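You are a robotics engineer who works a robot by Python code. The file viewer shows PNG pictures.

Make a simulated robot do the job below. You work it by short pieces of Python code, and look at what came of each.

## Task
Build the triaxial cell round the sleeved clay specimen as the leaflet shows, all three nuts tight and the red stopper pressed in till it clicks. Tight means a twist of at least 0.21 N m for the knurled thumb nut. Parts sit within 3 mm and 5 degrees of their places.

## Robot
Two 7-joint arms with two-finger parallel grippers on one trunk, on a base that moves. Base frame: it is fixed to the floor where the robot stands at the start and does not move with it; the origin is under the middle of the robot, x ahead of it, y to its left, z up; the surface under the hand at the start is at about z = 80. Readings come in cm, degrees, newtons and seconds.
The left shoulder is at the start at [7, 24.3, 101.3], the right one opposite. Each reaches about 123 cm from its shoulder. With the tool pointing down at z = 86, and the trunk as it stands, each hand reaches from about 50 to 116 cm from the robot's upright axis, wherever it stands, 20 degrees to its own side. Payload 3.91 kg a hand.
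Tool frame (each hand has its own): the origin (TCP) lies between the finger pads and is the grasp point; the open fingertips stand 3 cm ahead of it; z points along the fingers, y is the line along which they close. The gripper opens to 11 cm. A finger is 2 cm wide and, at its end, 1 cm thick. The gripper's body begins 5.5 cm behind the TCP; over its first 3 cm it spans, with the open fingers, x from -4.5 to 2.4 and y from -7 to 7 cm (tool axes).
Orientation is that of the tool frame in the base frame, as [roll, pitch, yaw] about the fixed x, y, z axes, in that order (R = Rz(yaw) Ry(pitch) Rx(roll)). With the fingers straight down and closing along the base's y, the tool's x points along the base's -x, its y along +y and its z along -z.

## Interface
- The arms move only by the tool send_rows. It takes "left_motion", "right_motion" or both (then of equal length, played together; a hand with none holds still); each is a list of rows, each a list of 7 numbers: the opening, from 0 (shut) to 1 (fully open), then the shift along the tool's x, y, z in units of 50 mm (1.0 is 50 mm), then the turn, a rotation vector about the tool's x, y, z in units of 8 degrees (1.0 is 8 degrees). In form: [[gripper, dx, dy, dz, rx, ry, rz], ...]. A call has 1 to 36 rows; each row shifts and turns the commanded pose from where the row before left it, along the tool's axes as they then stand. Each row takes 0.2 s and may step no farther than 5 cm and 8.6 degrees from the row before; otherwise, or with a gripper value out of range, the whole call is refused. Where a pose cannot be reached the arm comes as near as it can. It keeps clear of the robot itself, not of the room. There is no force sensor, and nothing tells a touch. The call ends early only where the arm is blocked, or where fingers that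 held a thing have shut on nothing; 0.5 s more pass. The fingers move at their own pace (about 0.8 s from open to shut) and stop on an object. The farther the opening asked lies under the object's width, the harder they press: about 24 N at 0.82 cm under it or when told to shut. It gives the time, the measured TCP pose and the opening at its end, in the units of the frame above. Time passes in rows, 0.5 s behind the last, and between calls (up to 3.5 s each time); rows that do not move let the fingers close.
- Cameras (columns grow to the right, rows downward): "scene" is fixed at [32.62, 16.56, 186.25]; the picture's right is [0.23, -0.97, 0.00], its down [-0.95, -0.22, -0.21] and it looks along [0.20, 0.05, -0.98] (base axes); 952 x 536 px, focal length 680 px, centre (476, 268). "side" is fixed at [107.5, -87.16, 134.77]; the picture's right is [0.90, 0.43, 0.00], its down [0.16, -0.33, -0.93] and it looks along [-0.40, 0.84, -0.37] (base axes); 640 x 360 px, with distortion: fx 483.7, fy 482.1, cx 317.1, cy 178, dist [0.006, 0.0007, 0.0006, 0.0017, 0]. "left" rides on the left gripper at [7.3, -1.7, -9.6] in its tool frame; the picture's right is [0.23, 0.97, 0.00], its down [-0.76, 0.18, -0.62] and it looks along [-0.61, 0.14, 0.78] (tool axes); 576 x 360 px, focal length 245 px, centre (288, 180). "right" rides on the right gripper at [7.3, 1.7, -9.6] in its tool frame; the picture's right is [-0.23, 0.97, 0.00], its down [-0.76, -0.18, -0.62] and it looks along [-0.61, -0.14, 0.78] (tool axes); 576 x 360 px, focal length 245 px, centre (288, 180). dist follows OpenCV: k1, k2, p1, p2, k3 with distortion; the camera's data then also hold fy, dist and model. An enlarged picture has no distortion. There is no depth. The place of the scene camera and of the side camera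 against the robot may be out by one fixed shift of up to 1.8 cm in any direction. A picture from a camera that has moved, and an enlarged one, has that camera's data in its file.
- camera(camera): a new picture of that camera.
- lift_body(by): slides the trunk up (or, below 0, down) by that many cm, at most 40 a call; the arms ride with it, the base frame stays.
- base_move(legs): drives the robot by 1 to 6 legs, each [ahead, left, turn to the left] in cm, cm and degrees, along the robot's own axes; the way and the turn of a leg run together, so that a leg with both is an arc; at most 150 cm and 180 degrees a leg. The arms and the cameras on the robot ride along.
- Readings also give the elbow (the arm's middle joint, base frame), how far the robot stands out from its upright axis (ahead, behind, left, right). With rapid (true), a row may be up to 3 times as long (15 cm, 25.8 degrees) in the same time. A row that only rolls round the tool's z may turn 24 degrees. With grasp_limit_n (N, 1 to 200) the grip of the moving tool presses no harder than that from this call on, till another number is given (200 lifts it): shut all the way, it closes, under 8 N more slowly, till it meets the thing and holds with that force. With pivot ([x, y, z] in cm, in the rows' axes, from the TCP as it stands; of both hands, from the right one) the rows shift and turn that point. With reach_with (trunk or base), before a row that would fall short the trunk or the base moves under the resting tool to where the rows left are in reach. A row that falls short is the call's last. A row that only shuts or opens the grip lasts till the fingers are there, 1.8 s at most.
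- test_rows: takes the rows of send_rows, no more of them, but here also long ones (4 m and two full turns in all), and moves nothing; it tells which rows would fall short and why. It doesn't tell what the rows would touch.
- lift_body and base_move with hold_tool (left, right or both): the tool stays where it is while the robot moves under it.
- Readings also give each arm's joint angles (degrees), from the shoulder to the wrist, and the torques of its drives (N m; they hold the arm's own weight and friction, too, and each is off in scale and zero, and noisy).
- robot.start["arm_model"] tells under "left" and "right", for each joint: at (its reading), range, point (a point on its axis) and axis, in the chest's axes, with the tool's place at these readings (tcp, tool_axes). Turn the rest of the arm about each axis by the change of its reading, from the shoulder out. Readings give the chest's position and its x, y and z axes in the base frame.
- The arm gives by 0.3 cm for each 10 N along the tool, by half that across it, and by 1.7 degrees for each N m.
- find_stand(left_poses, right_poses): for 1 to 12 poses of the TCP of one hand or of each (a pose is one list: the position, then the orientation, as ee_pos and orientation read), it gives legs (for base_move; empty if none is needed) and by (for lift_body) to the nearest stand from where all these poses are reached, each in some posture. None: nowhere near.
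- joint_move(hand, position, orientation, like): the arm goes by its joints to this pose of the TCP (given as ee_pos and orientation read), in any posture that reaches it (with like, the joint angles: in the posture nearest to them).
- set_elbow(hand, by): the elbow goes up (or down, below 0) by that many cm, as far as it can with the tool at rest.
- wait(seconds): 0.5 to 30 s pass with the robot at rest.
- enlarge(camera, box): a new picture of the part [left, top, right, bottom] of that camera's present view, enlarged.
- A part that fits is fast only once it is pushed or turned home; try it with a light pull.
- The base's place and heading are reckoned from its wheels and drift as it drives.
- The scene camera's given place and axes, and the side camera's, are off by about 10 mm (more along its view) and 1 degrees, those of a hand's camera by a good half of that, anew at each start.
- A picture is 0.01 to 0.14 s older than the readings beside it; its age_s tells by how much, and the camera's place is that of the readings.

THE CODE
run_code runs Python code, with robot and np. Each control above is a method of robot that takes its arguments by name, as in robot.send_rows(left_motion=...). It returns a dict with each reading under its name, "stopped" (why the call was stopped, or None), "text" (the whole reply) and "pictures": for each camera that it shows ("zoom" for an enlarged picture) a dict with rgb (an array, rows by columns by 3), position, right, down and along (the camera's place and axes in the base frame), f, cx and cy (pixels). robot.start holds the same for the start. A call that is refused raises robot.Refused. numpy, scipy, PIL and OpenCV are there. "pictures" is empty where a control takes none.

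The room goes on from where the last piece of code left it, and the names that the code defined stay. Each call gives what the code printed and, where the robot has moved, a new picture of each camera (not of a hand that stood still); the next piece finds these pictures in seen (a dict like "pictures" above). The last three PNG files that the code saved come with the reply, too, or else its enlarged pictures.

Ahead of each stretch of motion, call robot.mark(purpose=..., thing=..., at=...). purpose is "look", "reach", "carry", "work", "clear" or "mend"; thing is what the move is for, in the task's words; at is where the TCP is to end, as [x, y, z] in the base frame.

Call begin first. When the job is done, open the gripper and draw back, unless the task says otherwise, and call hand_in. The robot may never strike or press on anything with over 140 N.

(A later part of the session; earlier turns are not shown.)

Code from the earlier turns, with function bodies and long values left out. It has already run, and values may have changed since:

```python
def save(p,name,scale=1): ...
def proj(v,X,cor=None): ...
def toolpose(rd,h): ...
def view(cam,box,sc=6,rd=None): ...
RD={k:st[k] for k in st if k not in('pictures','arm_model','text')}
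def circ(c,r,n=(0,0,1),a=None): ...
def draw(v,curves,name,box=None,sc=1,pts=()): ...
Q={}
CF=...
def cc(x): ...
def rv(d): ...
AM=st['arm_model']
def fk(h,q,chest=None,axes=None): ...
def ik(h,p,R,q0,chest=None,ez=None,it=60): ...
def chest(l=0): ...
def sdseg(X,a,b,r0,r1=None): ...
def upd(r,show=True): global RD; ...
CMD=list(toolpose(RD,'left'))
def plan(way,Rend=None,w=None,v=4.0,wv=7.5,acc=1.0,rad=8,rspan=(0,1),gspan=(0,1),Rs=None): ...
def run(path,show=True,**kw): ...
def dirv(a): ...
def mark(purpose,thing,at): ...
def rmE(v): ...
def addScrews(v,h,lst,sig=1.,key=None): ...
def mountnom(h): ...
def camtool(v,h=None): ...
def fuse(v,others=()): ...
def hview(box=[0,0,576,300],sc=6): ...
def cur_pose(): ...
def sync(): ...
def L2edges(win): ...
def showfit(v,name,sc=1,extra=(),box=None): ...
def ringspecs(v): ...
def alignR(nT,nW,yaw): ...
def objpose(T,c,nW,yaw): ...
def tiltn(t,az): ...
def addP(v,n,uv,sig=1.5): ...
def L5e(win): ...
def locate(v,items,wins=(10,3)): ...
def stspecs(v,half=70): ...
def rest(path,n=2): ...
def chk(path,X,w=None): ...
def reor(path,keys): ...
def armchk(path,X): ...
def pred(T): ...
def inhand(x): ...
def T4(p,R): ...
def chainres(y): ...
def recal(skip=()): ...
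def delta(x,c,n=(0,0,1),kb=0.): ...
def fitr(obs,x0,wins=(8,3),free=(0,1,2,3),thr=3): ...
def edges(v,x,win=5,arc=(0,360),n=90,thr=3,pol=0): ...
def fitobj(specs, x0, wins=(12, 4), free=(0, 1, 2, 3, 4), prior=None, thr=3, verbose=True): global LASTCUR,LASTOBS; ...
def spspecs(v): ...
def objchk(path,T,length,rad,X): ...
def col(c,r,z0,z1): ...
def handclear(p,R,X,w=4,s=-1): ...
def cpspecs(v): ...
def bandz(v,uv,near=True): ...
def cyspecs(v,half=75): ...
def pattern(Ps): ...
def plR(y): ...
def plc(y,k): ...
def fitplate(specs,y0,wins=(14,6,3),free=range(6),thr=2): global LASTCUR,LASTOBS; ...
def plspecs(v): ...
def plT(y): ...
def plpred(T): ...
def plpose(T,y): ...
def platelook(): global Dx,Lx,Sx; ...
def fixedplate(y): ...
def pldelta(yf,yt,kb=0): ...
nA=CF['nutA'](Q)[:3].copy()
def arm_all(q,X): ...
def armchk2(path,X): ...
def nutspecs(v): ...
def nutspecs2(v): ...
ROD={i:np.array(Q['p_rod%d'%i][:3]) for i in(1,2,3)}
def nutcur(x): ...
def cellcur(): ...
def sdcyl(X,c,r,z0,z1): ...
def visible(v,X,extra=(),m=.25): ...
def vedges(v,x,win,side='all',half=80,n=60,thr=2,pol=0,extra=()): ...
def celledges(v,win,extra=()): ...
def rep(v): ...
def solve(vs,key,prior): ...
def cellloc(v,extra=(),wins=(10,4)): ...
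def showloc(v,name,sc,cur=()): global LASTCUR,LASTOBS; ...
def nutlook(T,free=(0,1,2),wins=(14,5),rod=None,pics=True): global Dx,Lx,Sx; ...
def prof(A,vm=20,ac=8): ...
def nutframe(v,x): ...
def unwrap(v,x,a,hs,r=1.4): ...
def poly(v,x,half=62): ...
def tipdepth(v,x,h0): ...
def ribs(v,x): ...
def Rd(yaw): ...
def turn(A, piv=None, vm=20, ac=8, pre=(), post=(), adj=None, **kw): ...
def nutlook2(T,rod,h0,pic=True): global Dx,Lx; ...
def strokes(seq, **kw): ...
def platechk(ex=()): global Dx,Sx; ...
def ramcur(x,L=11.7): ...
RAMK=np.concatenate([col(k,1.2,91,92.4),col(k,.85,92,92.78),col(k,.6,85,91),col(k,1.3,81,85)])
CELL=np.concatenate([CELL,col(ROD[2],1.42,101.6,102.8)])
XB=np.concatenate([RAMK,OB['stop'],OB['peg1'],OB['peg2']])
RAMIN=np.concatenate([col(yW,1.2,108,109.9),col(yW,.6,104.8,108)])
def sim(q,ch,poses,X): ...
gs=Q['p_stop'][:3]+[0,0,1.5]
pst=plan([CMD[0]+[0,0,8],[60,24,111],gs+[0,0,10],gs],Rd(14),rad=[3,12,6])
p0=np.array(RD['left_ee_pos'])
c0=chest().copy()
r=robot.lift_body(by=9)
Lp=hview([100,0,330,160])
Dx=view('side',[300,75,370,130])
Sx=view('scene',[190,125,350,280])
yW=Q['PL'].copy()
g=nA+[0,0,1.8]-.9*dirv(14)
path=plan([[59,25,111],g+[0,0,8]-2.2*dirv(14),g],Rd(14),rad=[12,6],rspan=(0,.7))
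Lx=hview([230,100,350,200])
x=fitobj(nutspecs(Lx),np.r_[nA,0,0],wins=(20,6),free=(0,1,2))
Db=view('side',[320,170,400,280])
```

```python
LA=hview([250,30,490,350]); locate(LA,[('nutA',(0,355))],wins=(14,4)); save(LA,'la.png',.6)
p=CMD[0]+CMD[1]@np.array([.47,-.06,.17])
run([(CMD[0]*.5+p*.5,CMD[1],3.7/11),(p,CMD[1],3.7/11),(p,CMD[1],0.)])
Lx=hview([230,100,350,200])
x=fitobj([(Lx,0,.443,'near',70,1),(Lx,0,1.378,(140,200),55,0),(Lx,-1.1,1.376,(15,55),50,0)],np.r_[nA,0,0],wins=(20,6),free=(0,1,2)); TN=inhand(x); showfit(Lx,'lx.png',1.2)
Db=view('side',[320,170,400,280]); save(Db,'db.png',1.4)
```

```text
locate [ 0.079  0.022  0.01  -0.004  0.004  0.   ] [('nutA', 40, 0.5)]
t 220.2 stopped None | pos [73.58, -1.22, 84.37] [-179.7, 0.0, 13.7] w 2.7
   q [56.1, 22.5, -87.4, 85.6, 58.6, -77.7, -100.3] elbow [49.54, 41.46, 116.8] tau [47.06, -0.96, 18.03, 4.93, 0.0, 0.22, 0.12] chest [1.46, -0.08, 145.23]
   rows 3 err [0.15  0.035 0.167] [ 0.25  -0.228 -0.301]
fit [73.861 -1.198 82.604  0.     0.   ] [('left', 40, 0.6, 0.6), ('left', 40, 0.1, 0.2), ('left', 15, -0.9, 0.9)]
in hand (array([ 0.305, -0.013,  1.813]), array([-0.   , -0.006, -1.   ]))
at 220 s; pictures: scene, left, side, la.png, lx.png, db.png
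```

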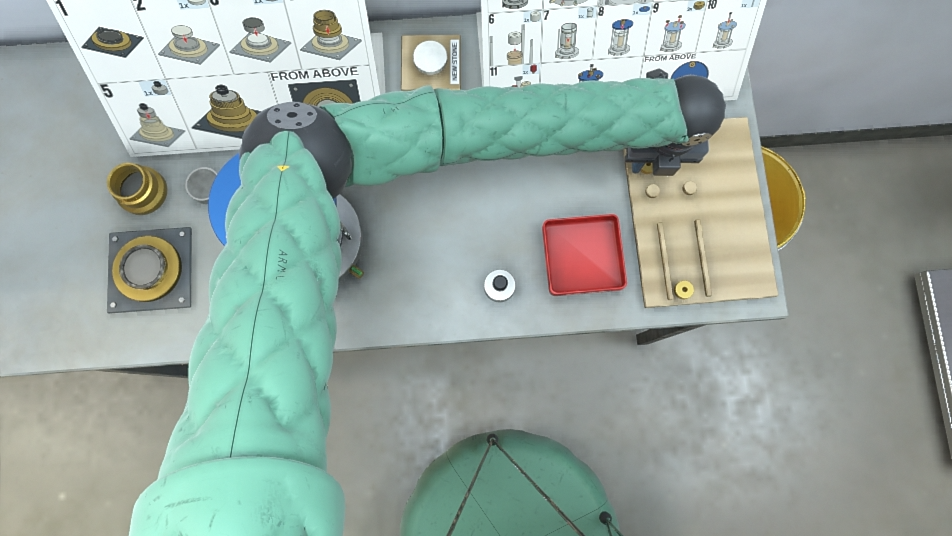

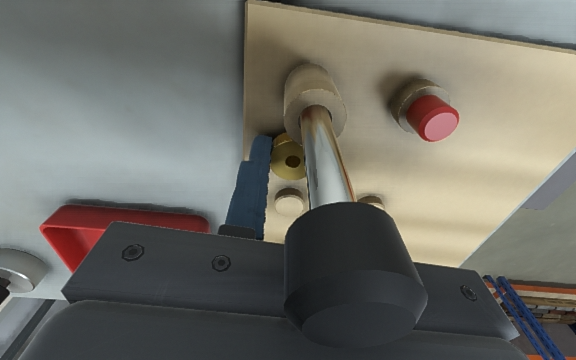

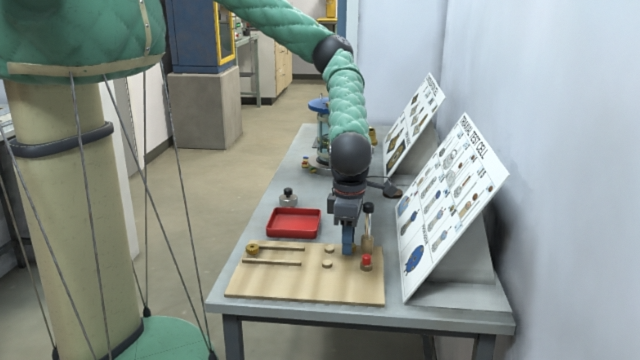

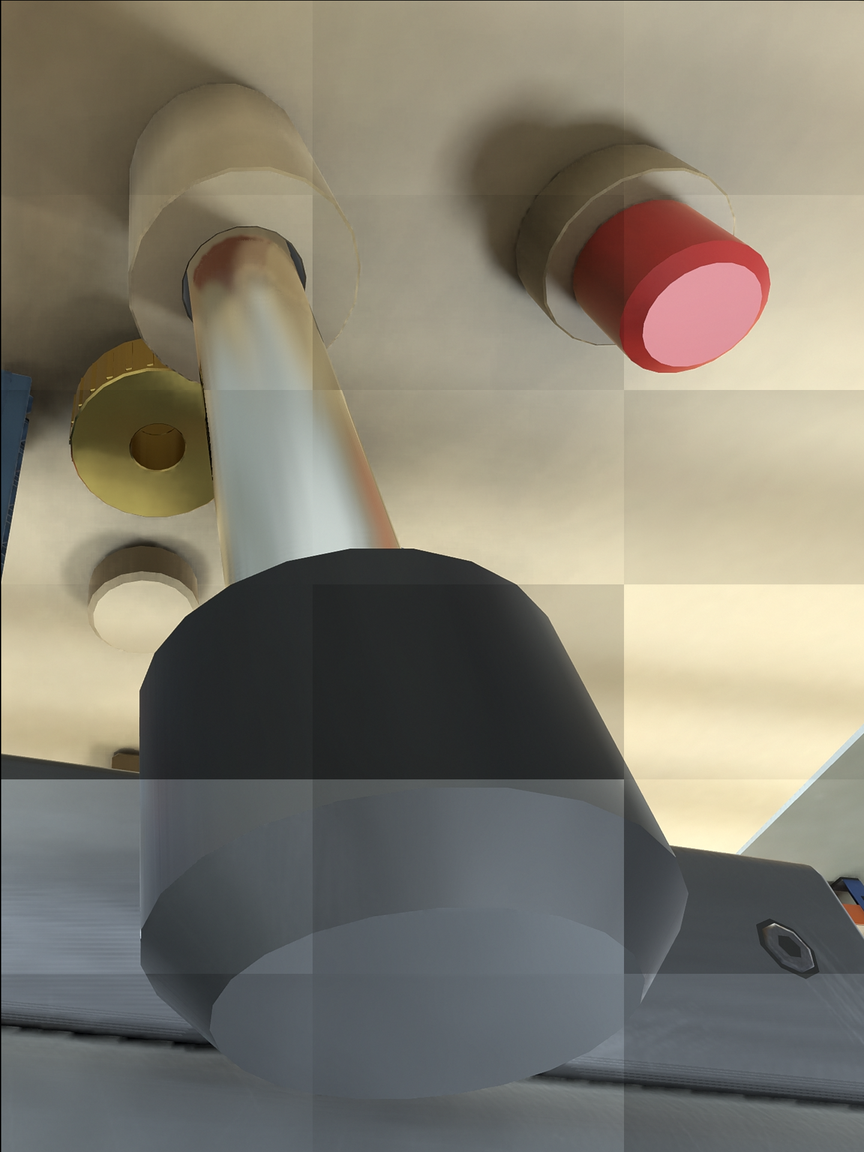

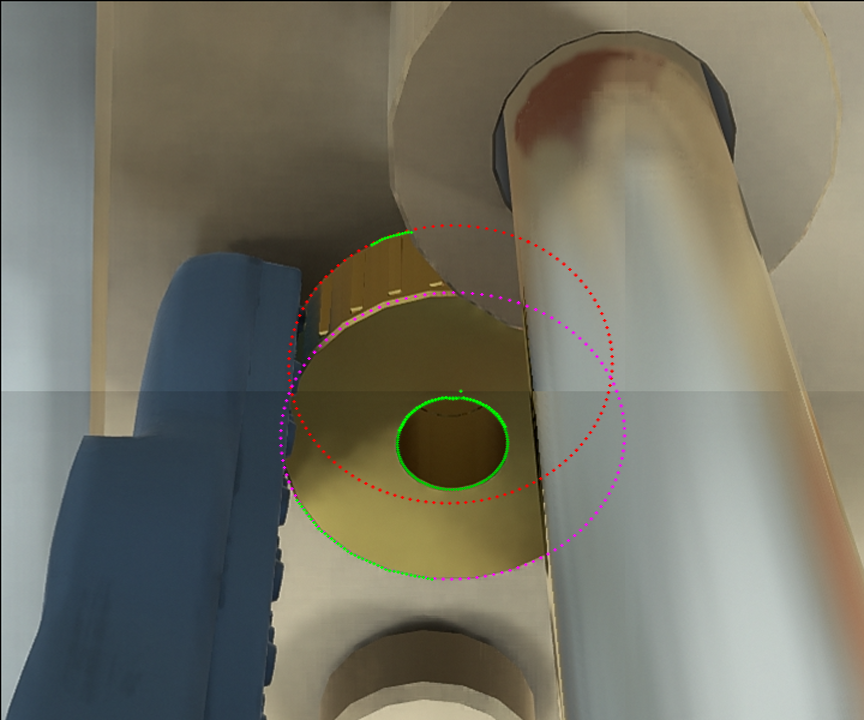

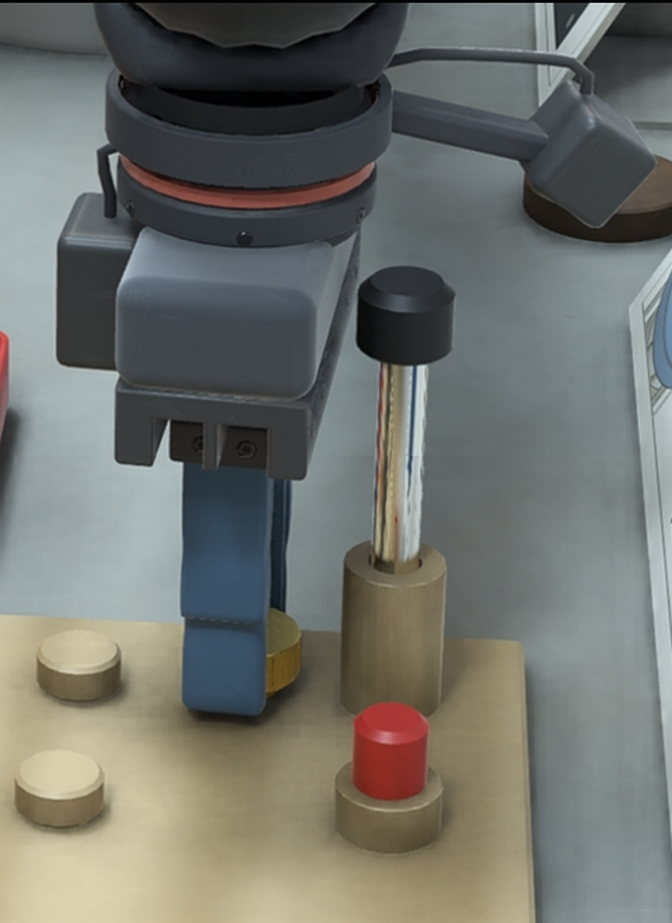

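```python
def Rn(T,yaw): return rv([.04,.25,0])@alignR(T[1],[0,0,1],yaw)
R=Rn(TN,185); p=ROD[1]+[-.12,.04,1.85]-R@TN[0]
path=plan([CMD[0]+[0,0,13]-3.5*dirv(14),[62,25,110],p+[0,0,4],p],R,v=3.6,wv=8.2,rad=[7,12,3],rspan=(.13,.96))
print(chk(path,CELL),chk(path[2:],XB),armchk2(path,CELL),len(path),objchk(path[:-4],TN,.3,1.4,np.concatenate([CELL,XB])))
assert armchk2(path,CELL)[0]>4 and chk(path[2:],XB)[0]>.5
mark('carry','knurled thumb nut',p-[0,0,1.7])
run(rest(path,2))
x,TN=nutlook(TN,rod=1)
x5=fitobj(nutspecs2(Lx),x,wins=(5,3)); inhand(x5)
```

```text
(0.27, 'fing') (2.39, 'body') (np.float64(6.4), array([ 38.,  87., -60., 122.,  77., -73.,  41.]), array([ 14.,  78., 141.])) 29 1.29
t 227.4 stopped None | pos [54.65, 52.43, 106.89] [-179.8, 0.2, -175.0] w 2.68
   q [37.0, 85.5, -57.5, 121.5, 75.5, -74.2, 41.8] elbow [13.24, 77.98, 140.71] tau [22.23, 30.72, 18.25, 2.03, -0.23, -0.07, 0.24] chest [1.22, 0.45, 145.29]
   rows 31 err [ 0.257 -0.098  0.223] [ 0.093 -0.427 -0.   ]
fit [ 54.377  52.411 105.086  -0.003  -0.003] [('left', 40, 0.3, 0.3), ('left', 40, 0.0, 0.4), ('left', 39, -0.2, 0.4)]
in hand (array([ 0.268, -0.005,  1.858]), array([-0.   , -0.006, -1.   ]))
loc [ 0.007 -0.014  0.071  0.124  0.138  0.084] [('Pbush', 22, -0.3, 0.3), ('Ph1', 8, 0.4, 0.5), ('Primo', 15, 0.3, 0.3)]
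nut [ 54.379  52.401 105.158  -0.     -0.005] b [ 0.25  -0.099  0.349] off rod [ 0.176 -0.04   2.152]
fit [ 54.377  52.401 105.156  -0.008  -0.002] [('left', 40, -0.0, 0.2), ('left', 40, -0.0, 0.3), ('left', 40, -0.1, 0.3)]
in hand (array([ 0.269, -0.004,  1.859]), array([ 0.007, -0.002, -1.   ]))
at 227 s; pictures: scene, left, side, lx.png, dx.png
```

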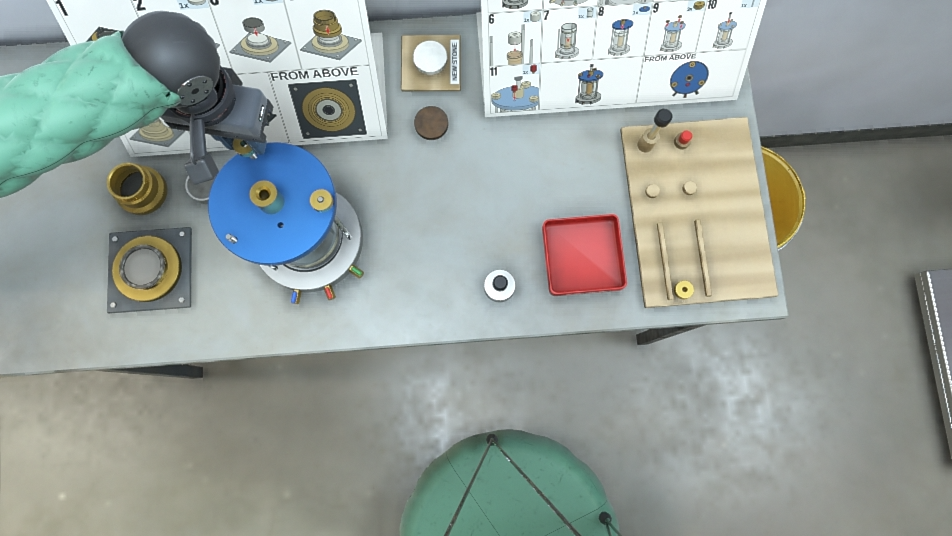

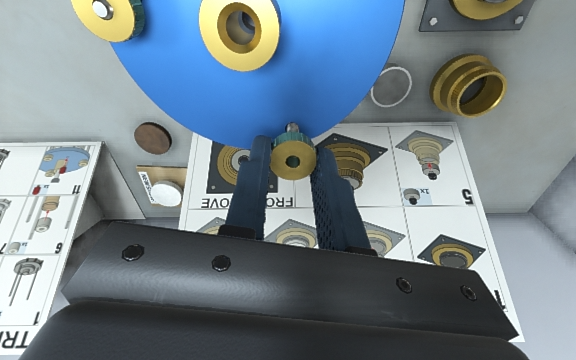

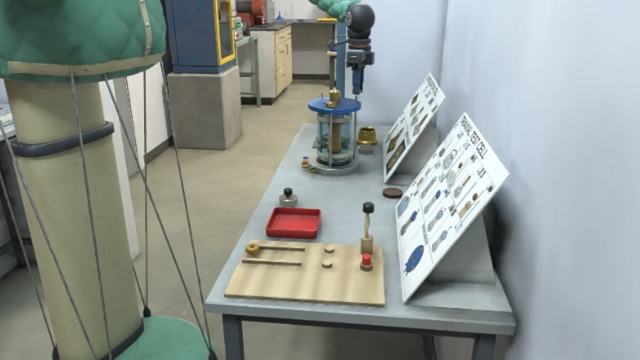

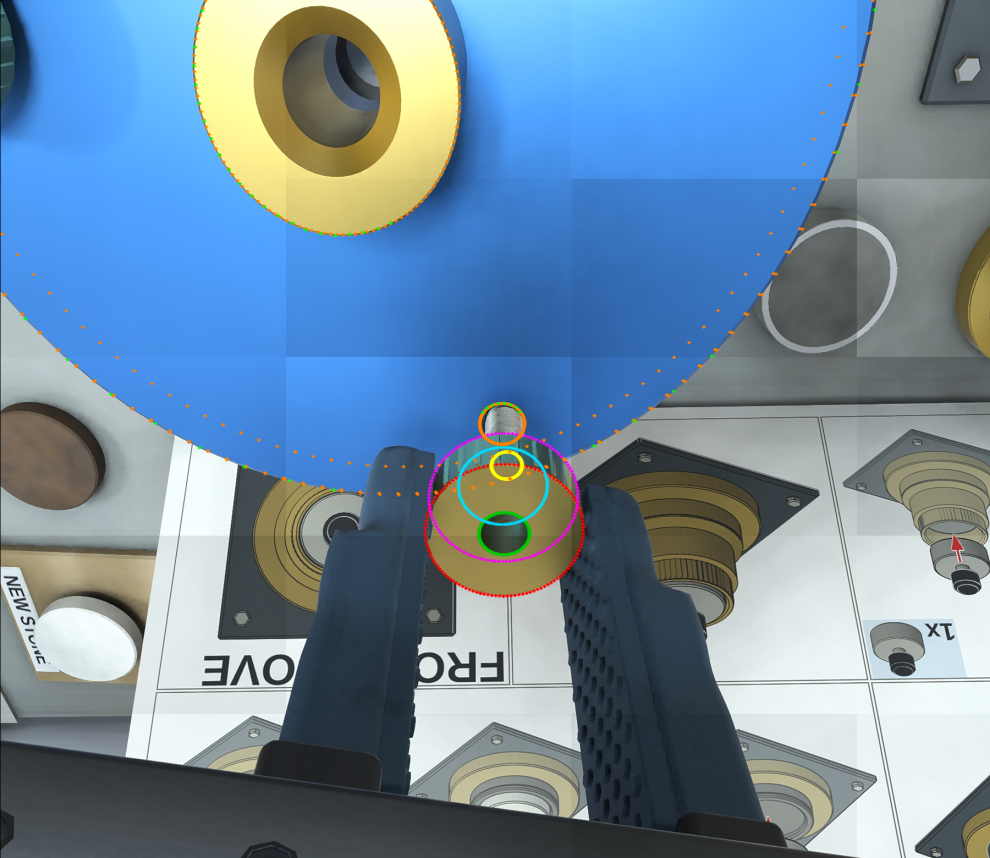

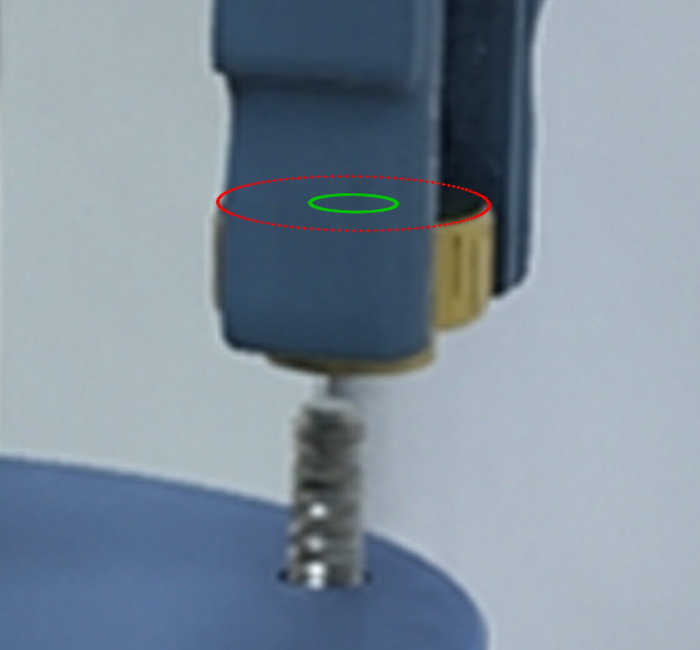

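```python
Sx=view('scene',[220,125,280,170]); draw(Sx,nutcur(x)+[cc(CF['rod1'](Q))],'sx.png',sc=3)
xs=fitobj([(Sx,-1.1,1.39,(130,200),50,0),(Dx,-1.6,.88,'near',70,0),(Dx,-1.1,1.39,(325,365),70,0),(Sx,0,.445,'all',70,1)],x,wins=(8,4),free=(0,1,2)); print(xs[:3]-ROD[1]); showfit(Sx,'sx2.png',3)
fitr([(Sx,'all')],CF['rod1'](Q)[:4],wins=(3,),free=(0,1))
c=proj(Dx,x[:3]); draw(Dx,nutcur(xs)+[cc(CF['rod1'](Q)),circ(ROD[1]-[0,0,1.2],.4)],'dx.png',sc=6,box=[c[0]-70,c[1]-40,c[0]+70,c[1]+90])
```

```text
fit [ 54.384  52.387 105.168  -0.     -0.005] [('scene', 33, -0.0, 0.5), ('side', 40, 0.2, 0.2), ('side', 38, -0.0, 0.2), ('scene', 33, 0.0, 0.7)]
[ 0.18  -0.054  2.163]
[ 54.232  52.435 103.005   0.301] [(13, 0.64)]
at 227 s; pictures: sx.png, sx2.png, dx.png
```

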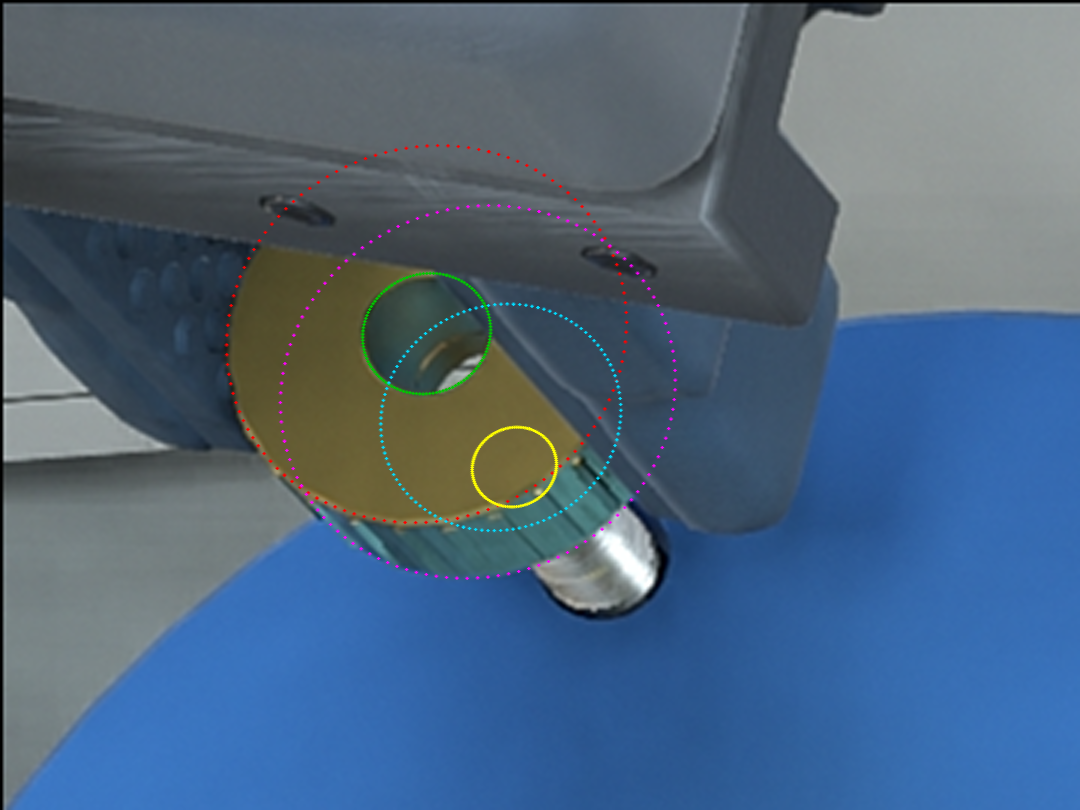

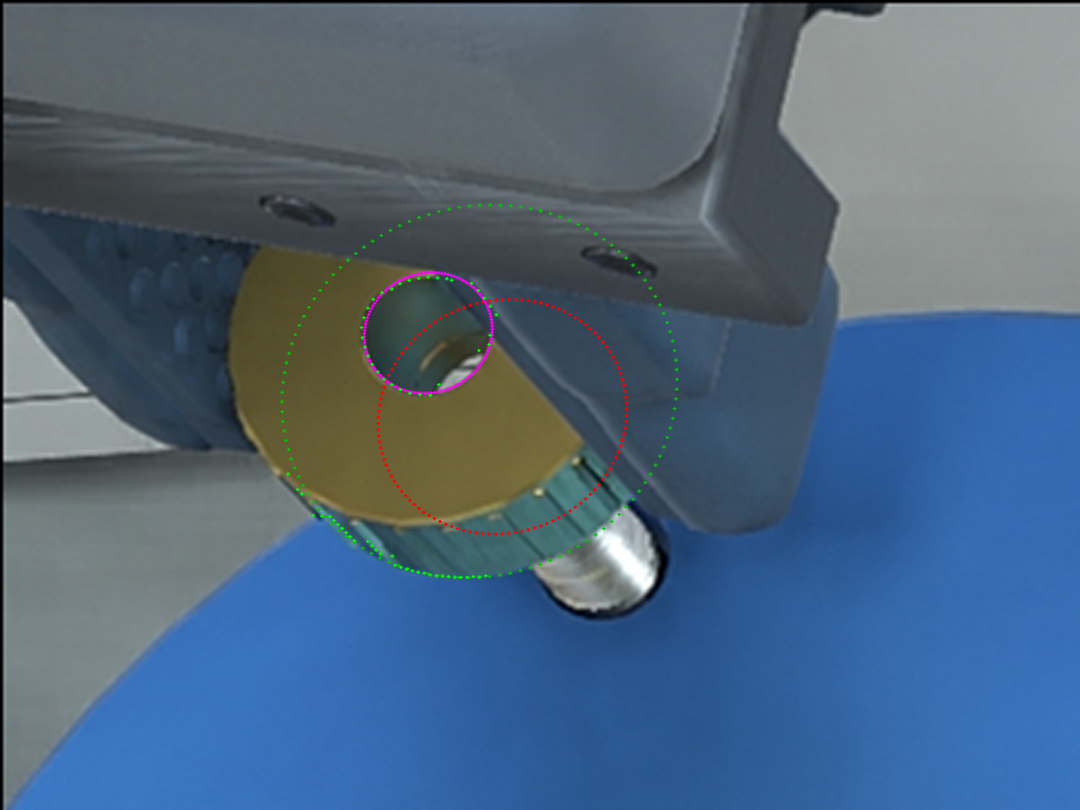

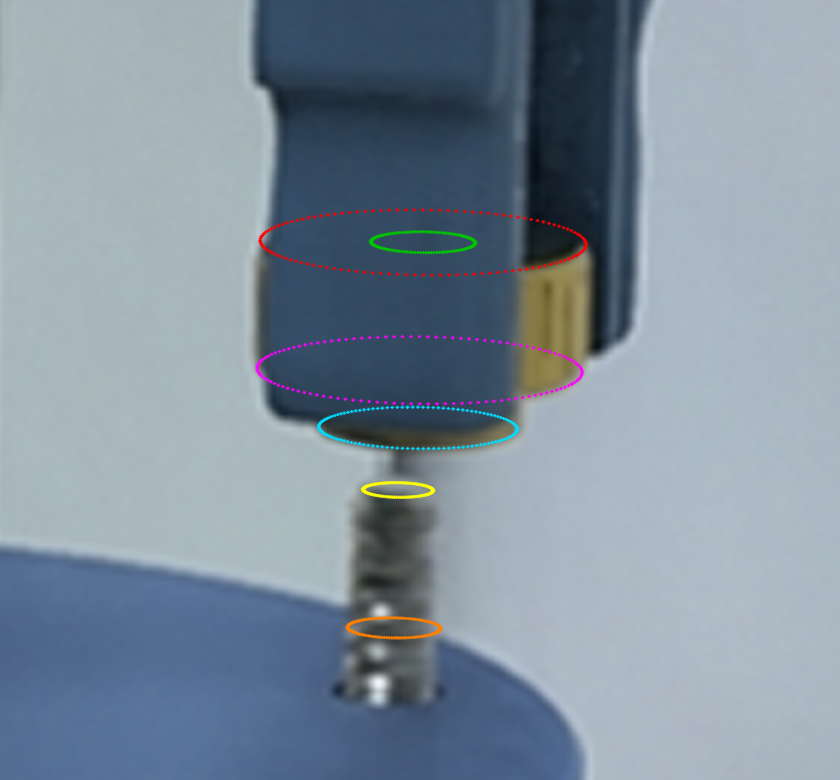

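```python
p=CMD[0]+[-.18,.02,0]
run([(p+[0,0,-dz],CMD[1],0.) for dz in(.1,.25,.42,.62,.85,1.05)])
x,TN=nutlook(TN,rod=1)
```

```text
t 229.0 stopped None | pos [54.51, 52.35, 105.87] [-179.9, 0.2, -175.1] w 2.68
   q [36.3, 85.2, -58.0, 121.3, 74.5, -73.4, 42.0] elbow [12.87, 78.01, 140.34] tau [23.39, 29.47, 18.25, 1.77, 0.23, 0.06, 0.1] chest [1.24, 0.48, 145.29]
   rows 6 err [ 0.297 -0.198  0.253] [ 0.192 -0.419 -0.1  ]
fit [ 54.208  52.33  103.985  -0.002  -0.005] [('left', 40, 0.4, 0.4), ('left', 40, 0.1, 0.3), ('left', 39, -0.3, 0.3)]
in hand (array([ 0.272, -0.006,  1.853]), array([-0.   , -0.006, -1.   ]))
loc [-0.04   0.01   0.053  0.067  0.124 -0.009] [('Pbush', 24, -0.2, 0.2), ('Primo', 14, 0.0, 0.4)]
nut [ 54.164  52.343 104.039  -0.     -0.006] b [ 0.22  -0.177  0.275] off rod [-0.04  -0.097  1.034]
at 229 s; pictures: scene, left, side, lx.png, dx.png
```

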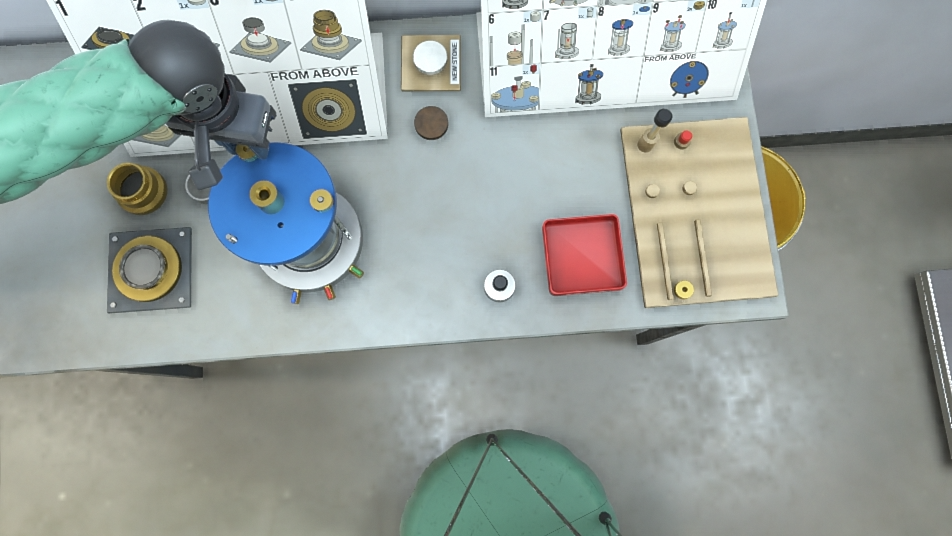

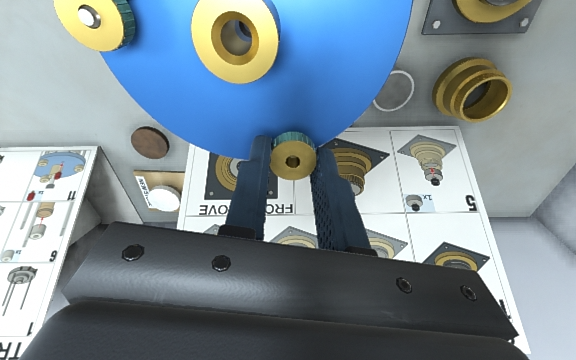

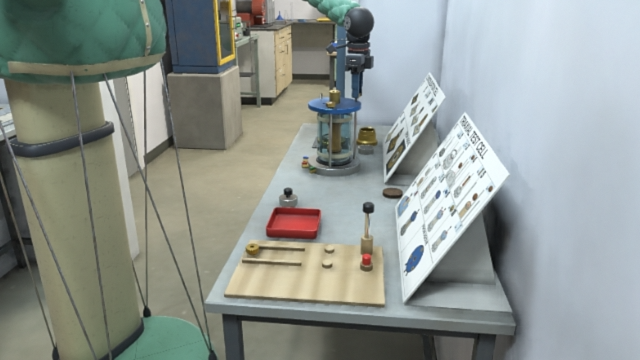

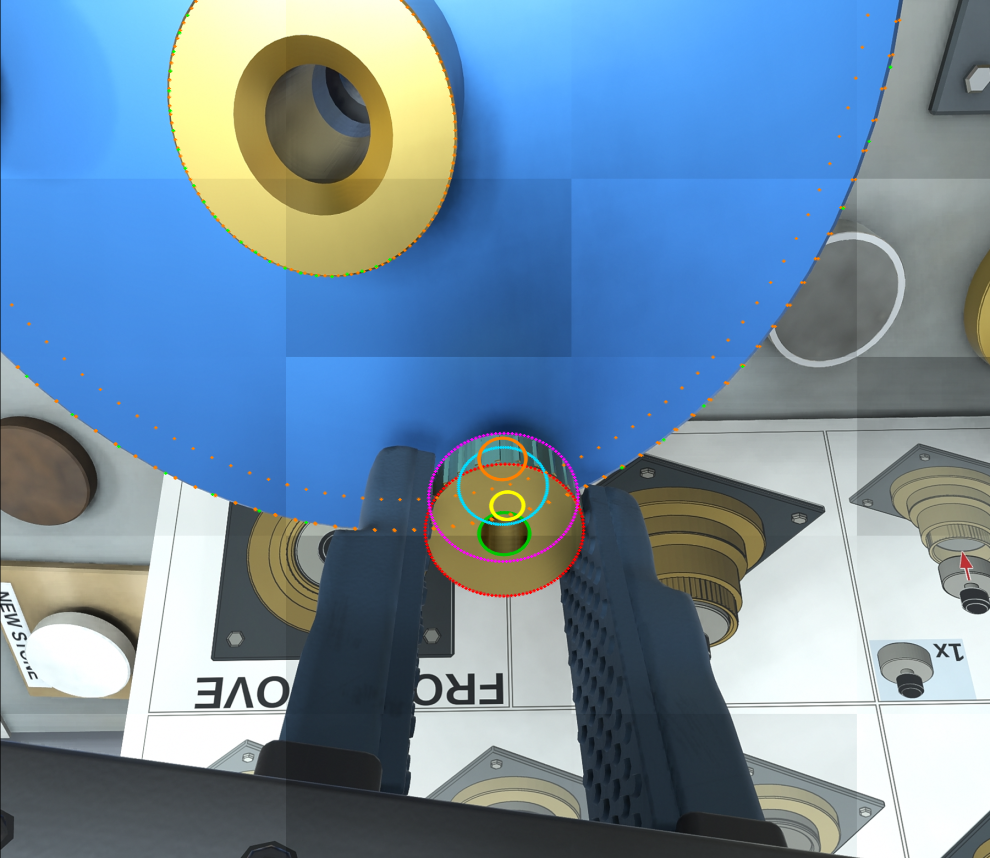

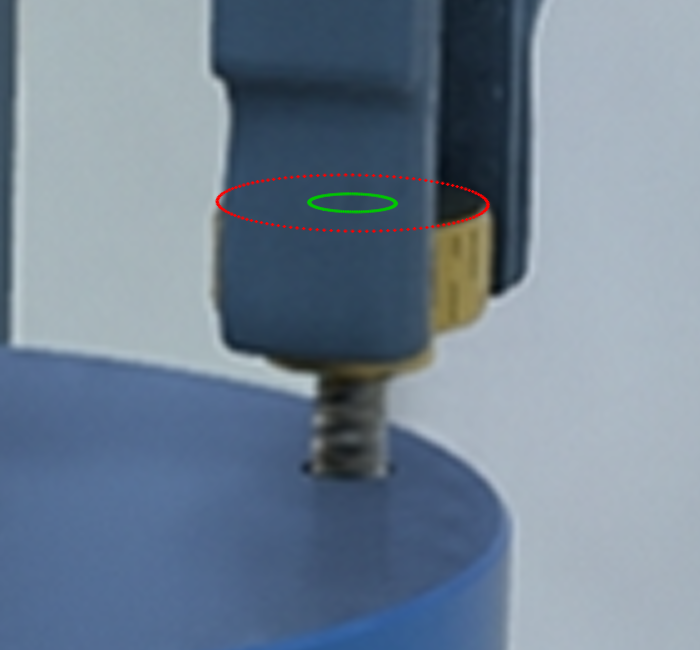

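```python
p=CMD[0]+[.02,.07,0]
run([(p+[0,0,-dz],CMD[1],0.) for dz in(.25,.55,.8,.97)])
x,TN,td=nutlook2(TN,1,-.25,pic=False); print('b',cur_pose()[0]-CMD[0])
assert -.36<td<-.15
mark('work','knurled thumb nut',CMD[0])
r=turn(207,TN[0],vm=20,ac=8)
x,TN,td=nutlook2(TN,1,td+.07)
```

```text
t 230.1 stopped None | pos [54.34, 52.47, 105.09] [-179.7, 0.2, -175.1] w 2.67
   q [35.8, 84.9, -58.2, 120.6, 74.4, -72.8, 41.6] elbow [13.3, 77.7, 140.21] tau [20.71, 30.06, 15.23, 0.28, -0.23, -0.12, 0.19] chest [1.08, 0.26, 145.23]
   rows 4 err [ 0.107 -0.148  0.443] [-0.007 -0.436 -0.1  ]
in hand (array([ 0.248, -0.006,  1.879]), array([-0.   , -0.006, -1.   ]))
ribs in hand 2.78 (amp 20.8) world 7.74 | poly in hand 4.03 (amp 0.14) world 8.99 | yaw -175.04
tip (array([-0.24, -0.  ]), 30)
b [ 0.187 -0.069  0.505]
t 233.1 stopped None | pos [53.92, 52.59, 105.03] [179.7, -0.1, -21.9] w 2.65
   q [39.7, 85.6, -62.7, 121.0, 74.7, -71.9, -165.0] elbow [13.09, 77.78, 140.63] tau [21.0, 29.76, 16.93, 0.27, -0.6, 0.46, 0.09] chest [1.1, 0.29, 145.22]
   rows 13 err [ 0.166 -0.087  0.381] [-0.041 -0.191  0.1  ]
in hand (array([ 0.251, -0.004,  1.828]), array([-0.   , -0.006, -1.   ]))
ribs in hand 1.86 (amp 11.1) world 7.75 | poly in hand 2.38 (amp 0.16) world 10.57 | yaw -21.81
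tip (array([-0.173, -0.002]), 30)
at 233 s; pictures: scene, left, side, dx.png, lx.png
```

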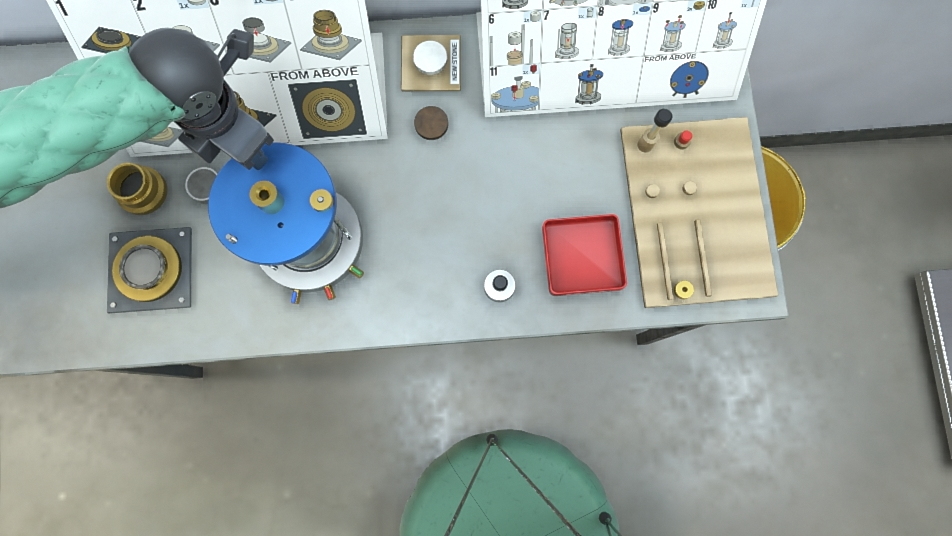

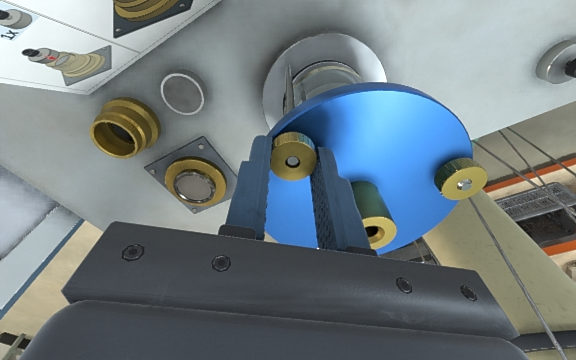

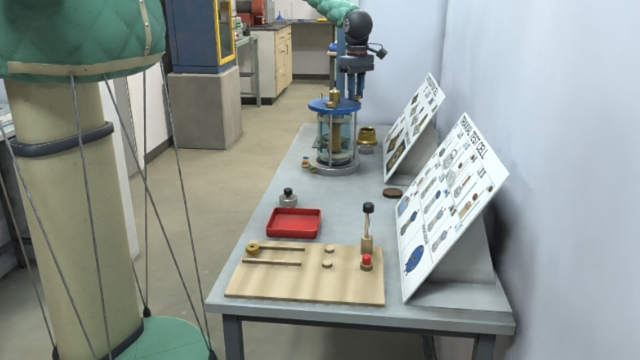

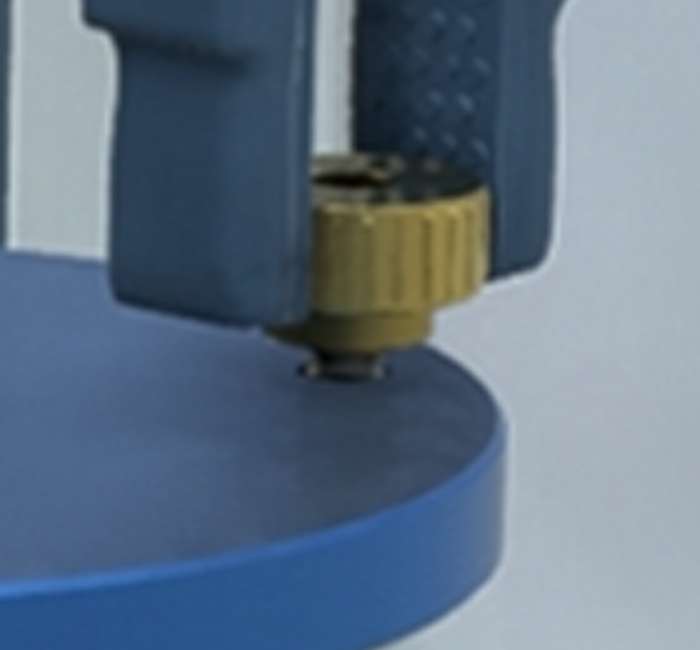

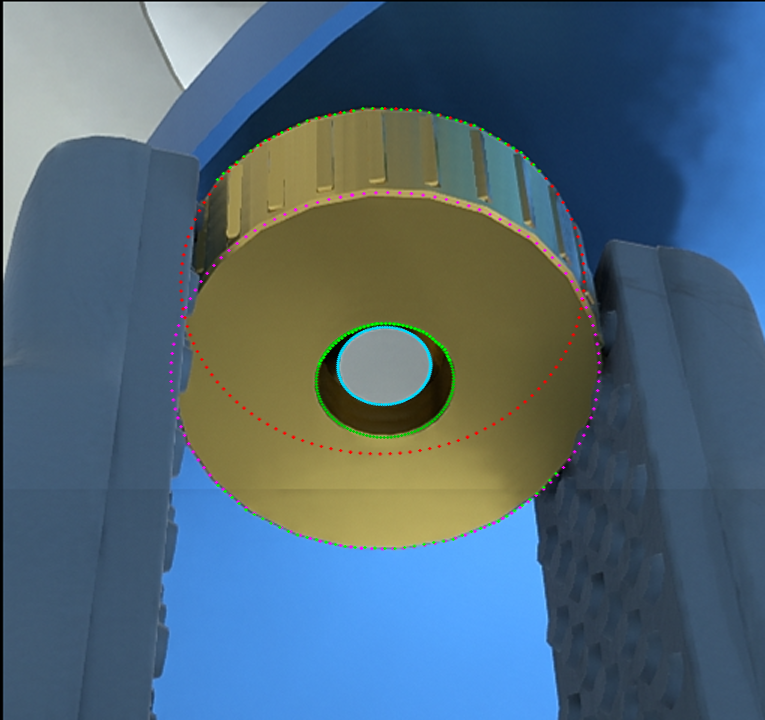

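```python
T0=(np.array([0,0,1.7]),np.array([0,0,-1.]))
sh=CMD[1]@np.array([TN[0][0],TN[0][1],0])+[0,0,.18]
r=strokes([('g',3.9),('t',-331,23.5,10,sh)])
x,TN,td=nutlook2(T0,1,td,pic=False)
off=CMD[1]@np.array([TN[0][0],TN[0][1],0]); print(off)
assert np.linalg.norm(off)<.15
r=strokes([('g',0),('t',332,23.5,10,off*.7+[0,0,-.05])])
x,TN,td=nutlook2(TN,1,td+.11)
```

```text
t 237.3 stopped None | pos [54.25, 52.56, 105.03] [179.8, -0.1, -51.1] w 3.94
   q [32.5, 84.8, -54.9, 120.8, 74.2, -73.1, 165.6] elbow [12.97, 77.89, 139.91] tau [22.92, 32.21, 17.55, 2.37, -0.05, -0.07, 0.11] chest [1.14, 0.46, 145.48]
   rows 18 err [ 0.262 -0.027  0.202] [-0.244 -0.207 -0.1  ]
in hand (array([-0.002,  0.079,  1.808]), array([ 0.,  0., -1.]))
ribs in hand 2.48 (amp 16.7) world 6.83 | poly in hand 0.92 (amp 0.24) world 9.88 | yaw -51.04
tip (array([-0.174,  0.001]), 30)
[-0.063 -0.048  0.   ]
t 241.5 stopped None | pos [54.13, 52.58, 104.69] [179.9, 0.0, -23.1] w 2.5
   q [40.5, 85.2, -63.5, 121.0, 74.2, -72.4, -165.9] elbow [13.26, 77.87, 140.32] tau [25.04, 27.9, 21.14, 1.25, -0.17, 0.42, 0.07] chest [1.23, 0.44, 145.23]
   rows 18 err [ 0.186  0.027 -0.088] [-0.132 -0.261 -0.1  ]
in hand (array([ 0.034, -0.003,  1.726]), array([ 0.,  0., -1.]))
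ribs in hand -5.41 (amp 16.5) world 13.06 | poly in hand 7.13 (amp 0.19) world 14.06 | yaw -23.07
tip (array([-0.058, -0.002]), 30)
at 242 s; pictures: scene, side, dx.png, lx.png
```

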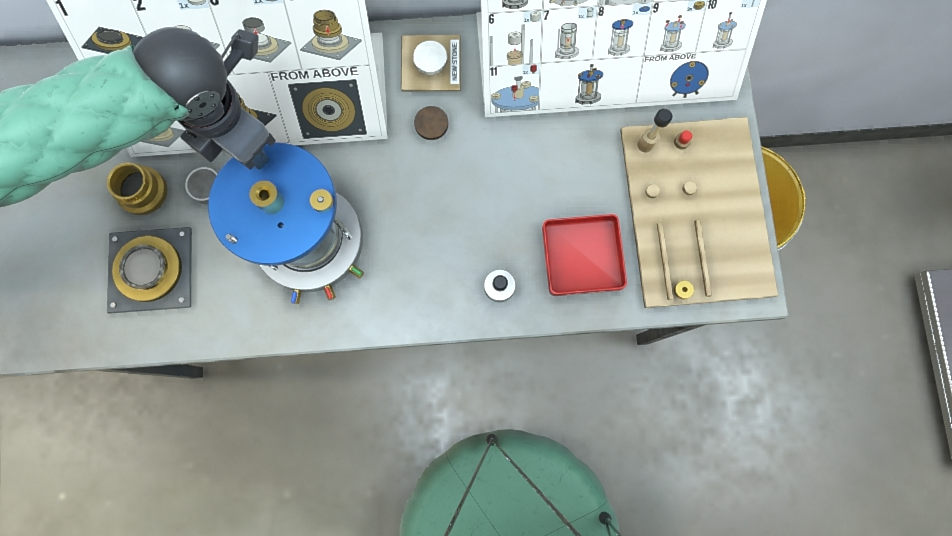

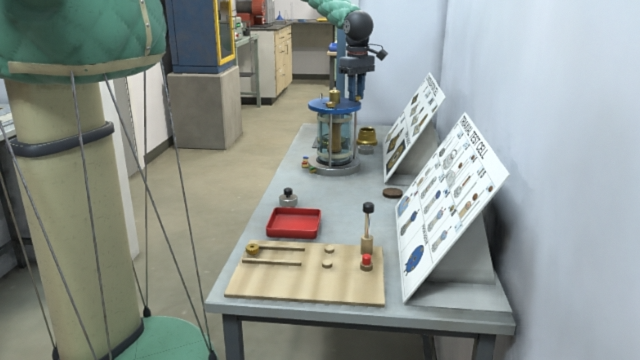

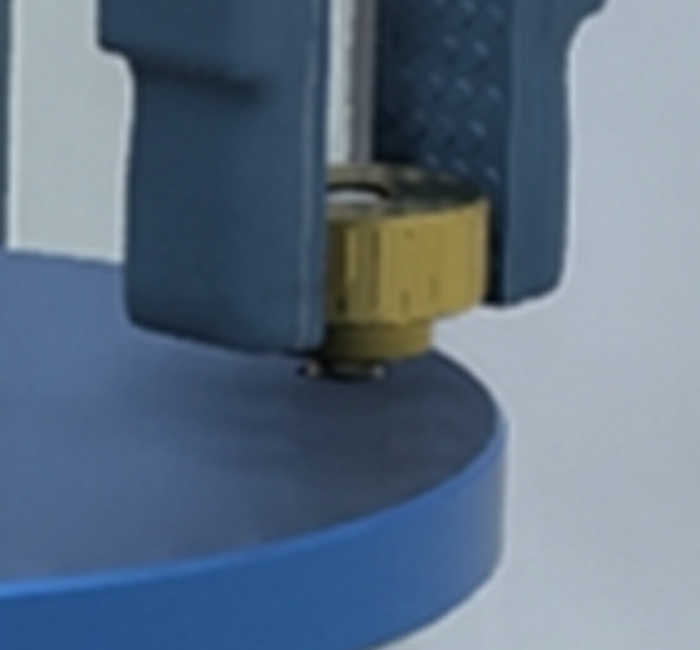

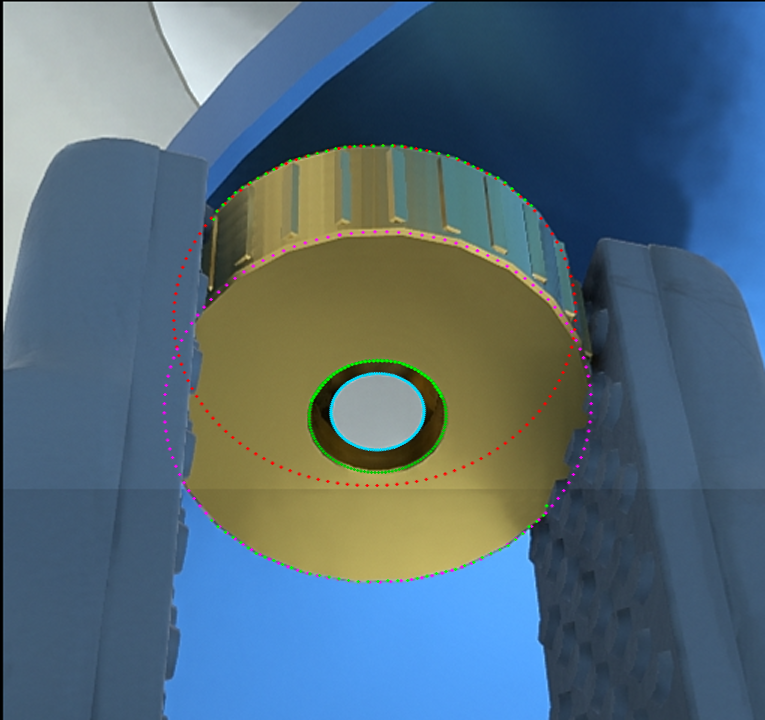

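```python
for i in range(2):
    r=strokes([('g',3.9),('t',-332,23.5,10,[0,0,-.09]),('g',0),('t',332,23.5,10,None)])
    t0=td; x,TN,td=nutlook2(TN,1,td+.11,pic=(i==1))
    assert td-t0>.08 and np.hypot(*TN[0][:2])<.15
```

```text
t 250.1 stopped None | pos [54.14, 52.55, 104.71] [179.9, 0.1, -23.3] w 2.69
   q [38.0, 85.1, -61.0, 120.9, 74.0, -72.3, -166.2] elbow [13.12, 77.9, 140.49] tau [25.0, 32.95, 20.59, 0.21, -0.39, -0.19, 0.12] chest [1.14, 0.41, 145.41]
   rows 36 err [ 0.196 -0.003  0.022] [-0.093 -0.169 -0.3  ]
in hand (array([ 0.05 , -0.003,  1.722]), array([-0.,  0., -1.]))
ribs in hand -3.55 (amp 11.1) world 0.86 | poly in hand 6.21 (amp 0.19) world 12.93 | yaw -23.29
tip (array([ 0.059, -0.001]), 30)
t 258.8 stopped None | pos [54.14, 52.38, 104.6] [-179.8, 0.3, -23.0] w 2.63
   q [40.2, 85.0, -63.4, 120.9, 73.7, -72.5, -165.6] elbow [13.46, 77.65, 140.34] tau [25.93, 31.01, 20.47, 3.44, 0.1, 0.02, 0.17] chest [1.25, 0.41, 145.26]
   rows 36 err [ 0.196 -0.173  0.002] [ 0.261 -0.102 -0.001]
in hand (array([-0.041, -0.005,  1.717]), array([-0.,  0., -1.]))
ribs in hand -4.60 (amp 15.4) world 0.08 | poly in hand 2.72 (amp 0.18) world 9.71 | yaw -23.01
tip (array([ 0.17 , -0.001]), 30)
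at 259 s; pictures: scene, side, dx.png, lx.png
```

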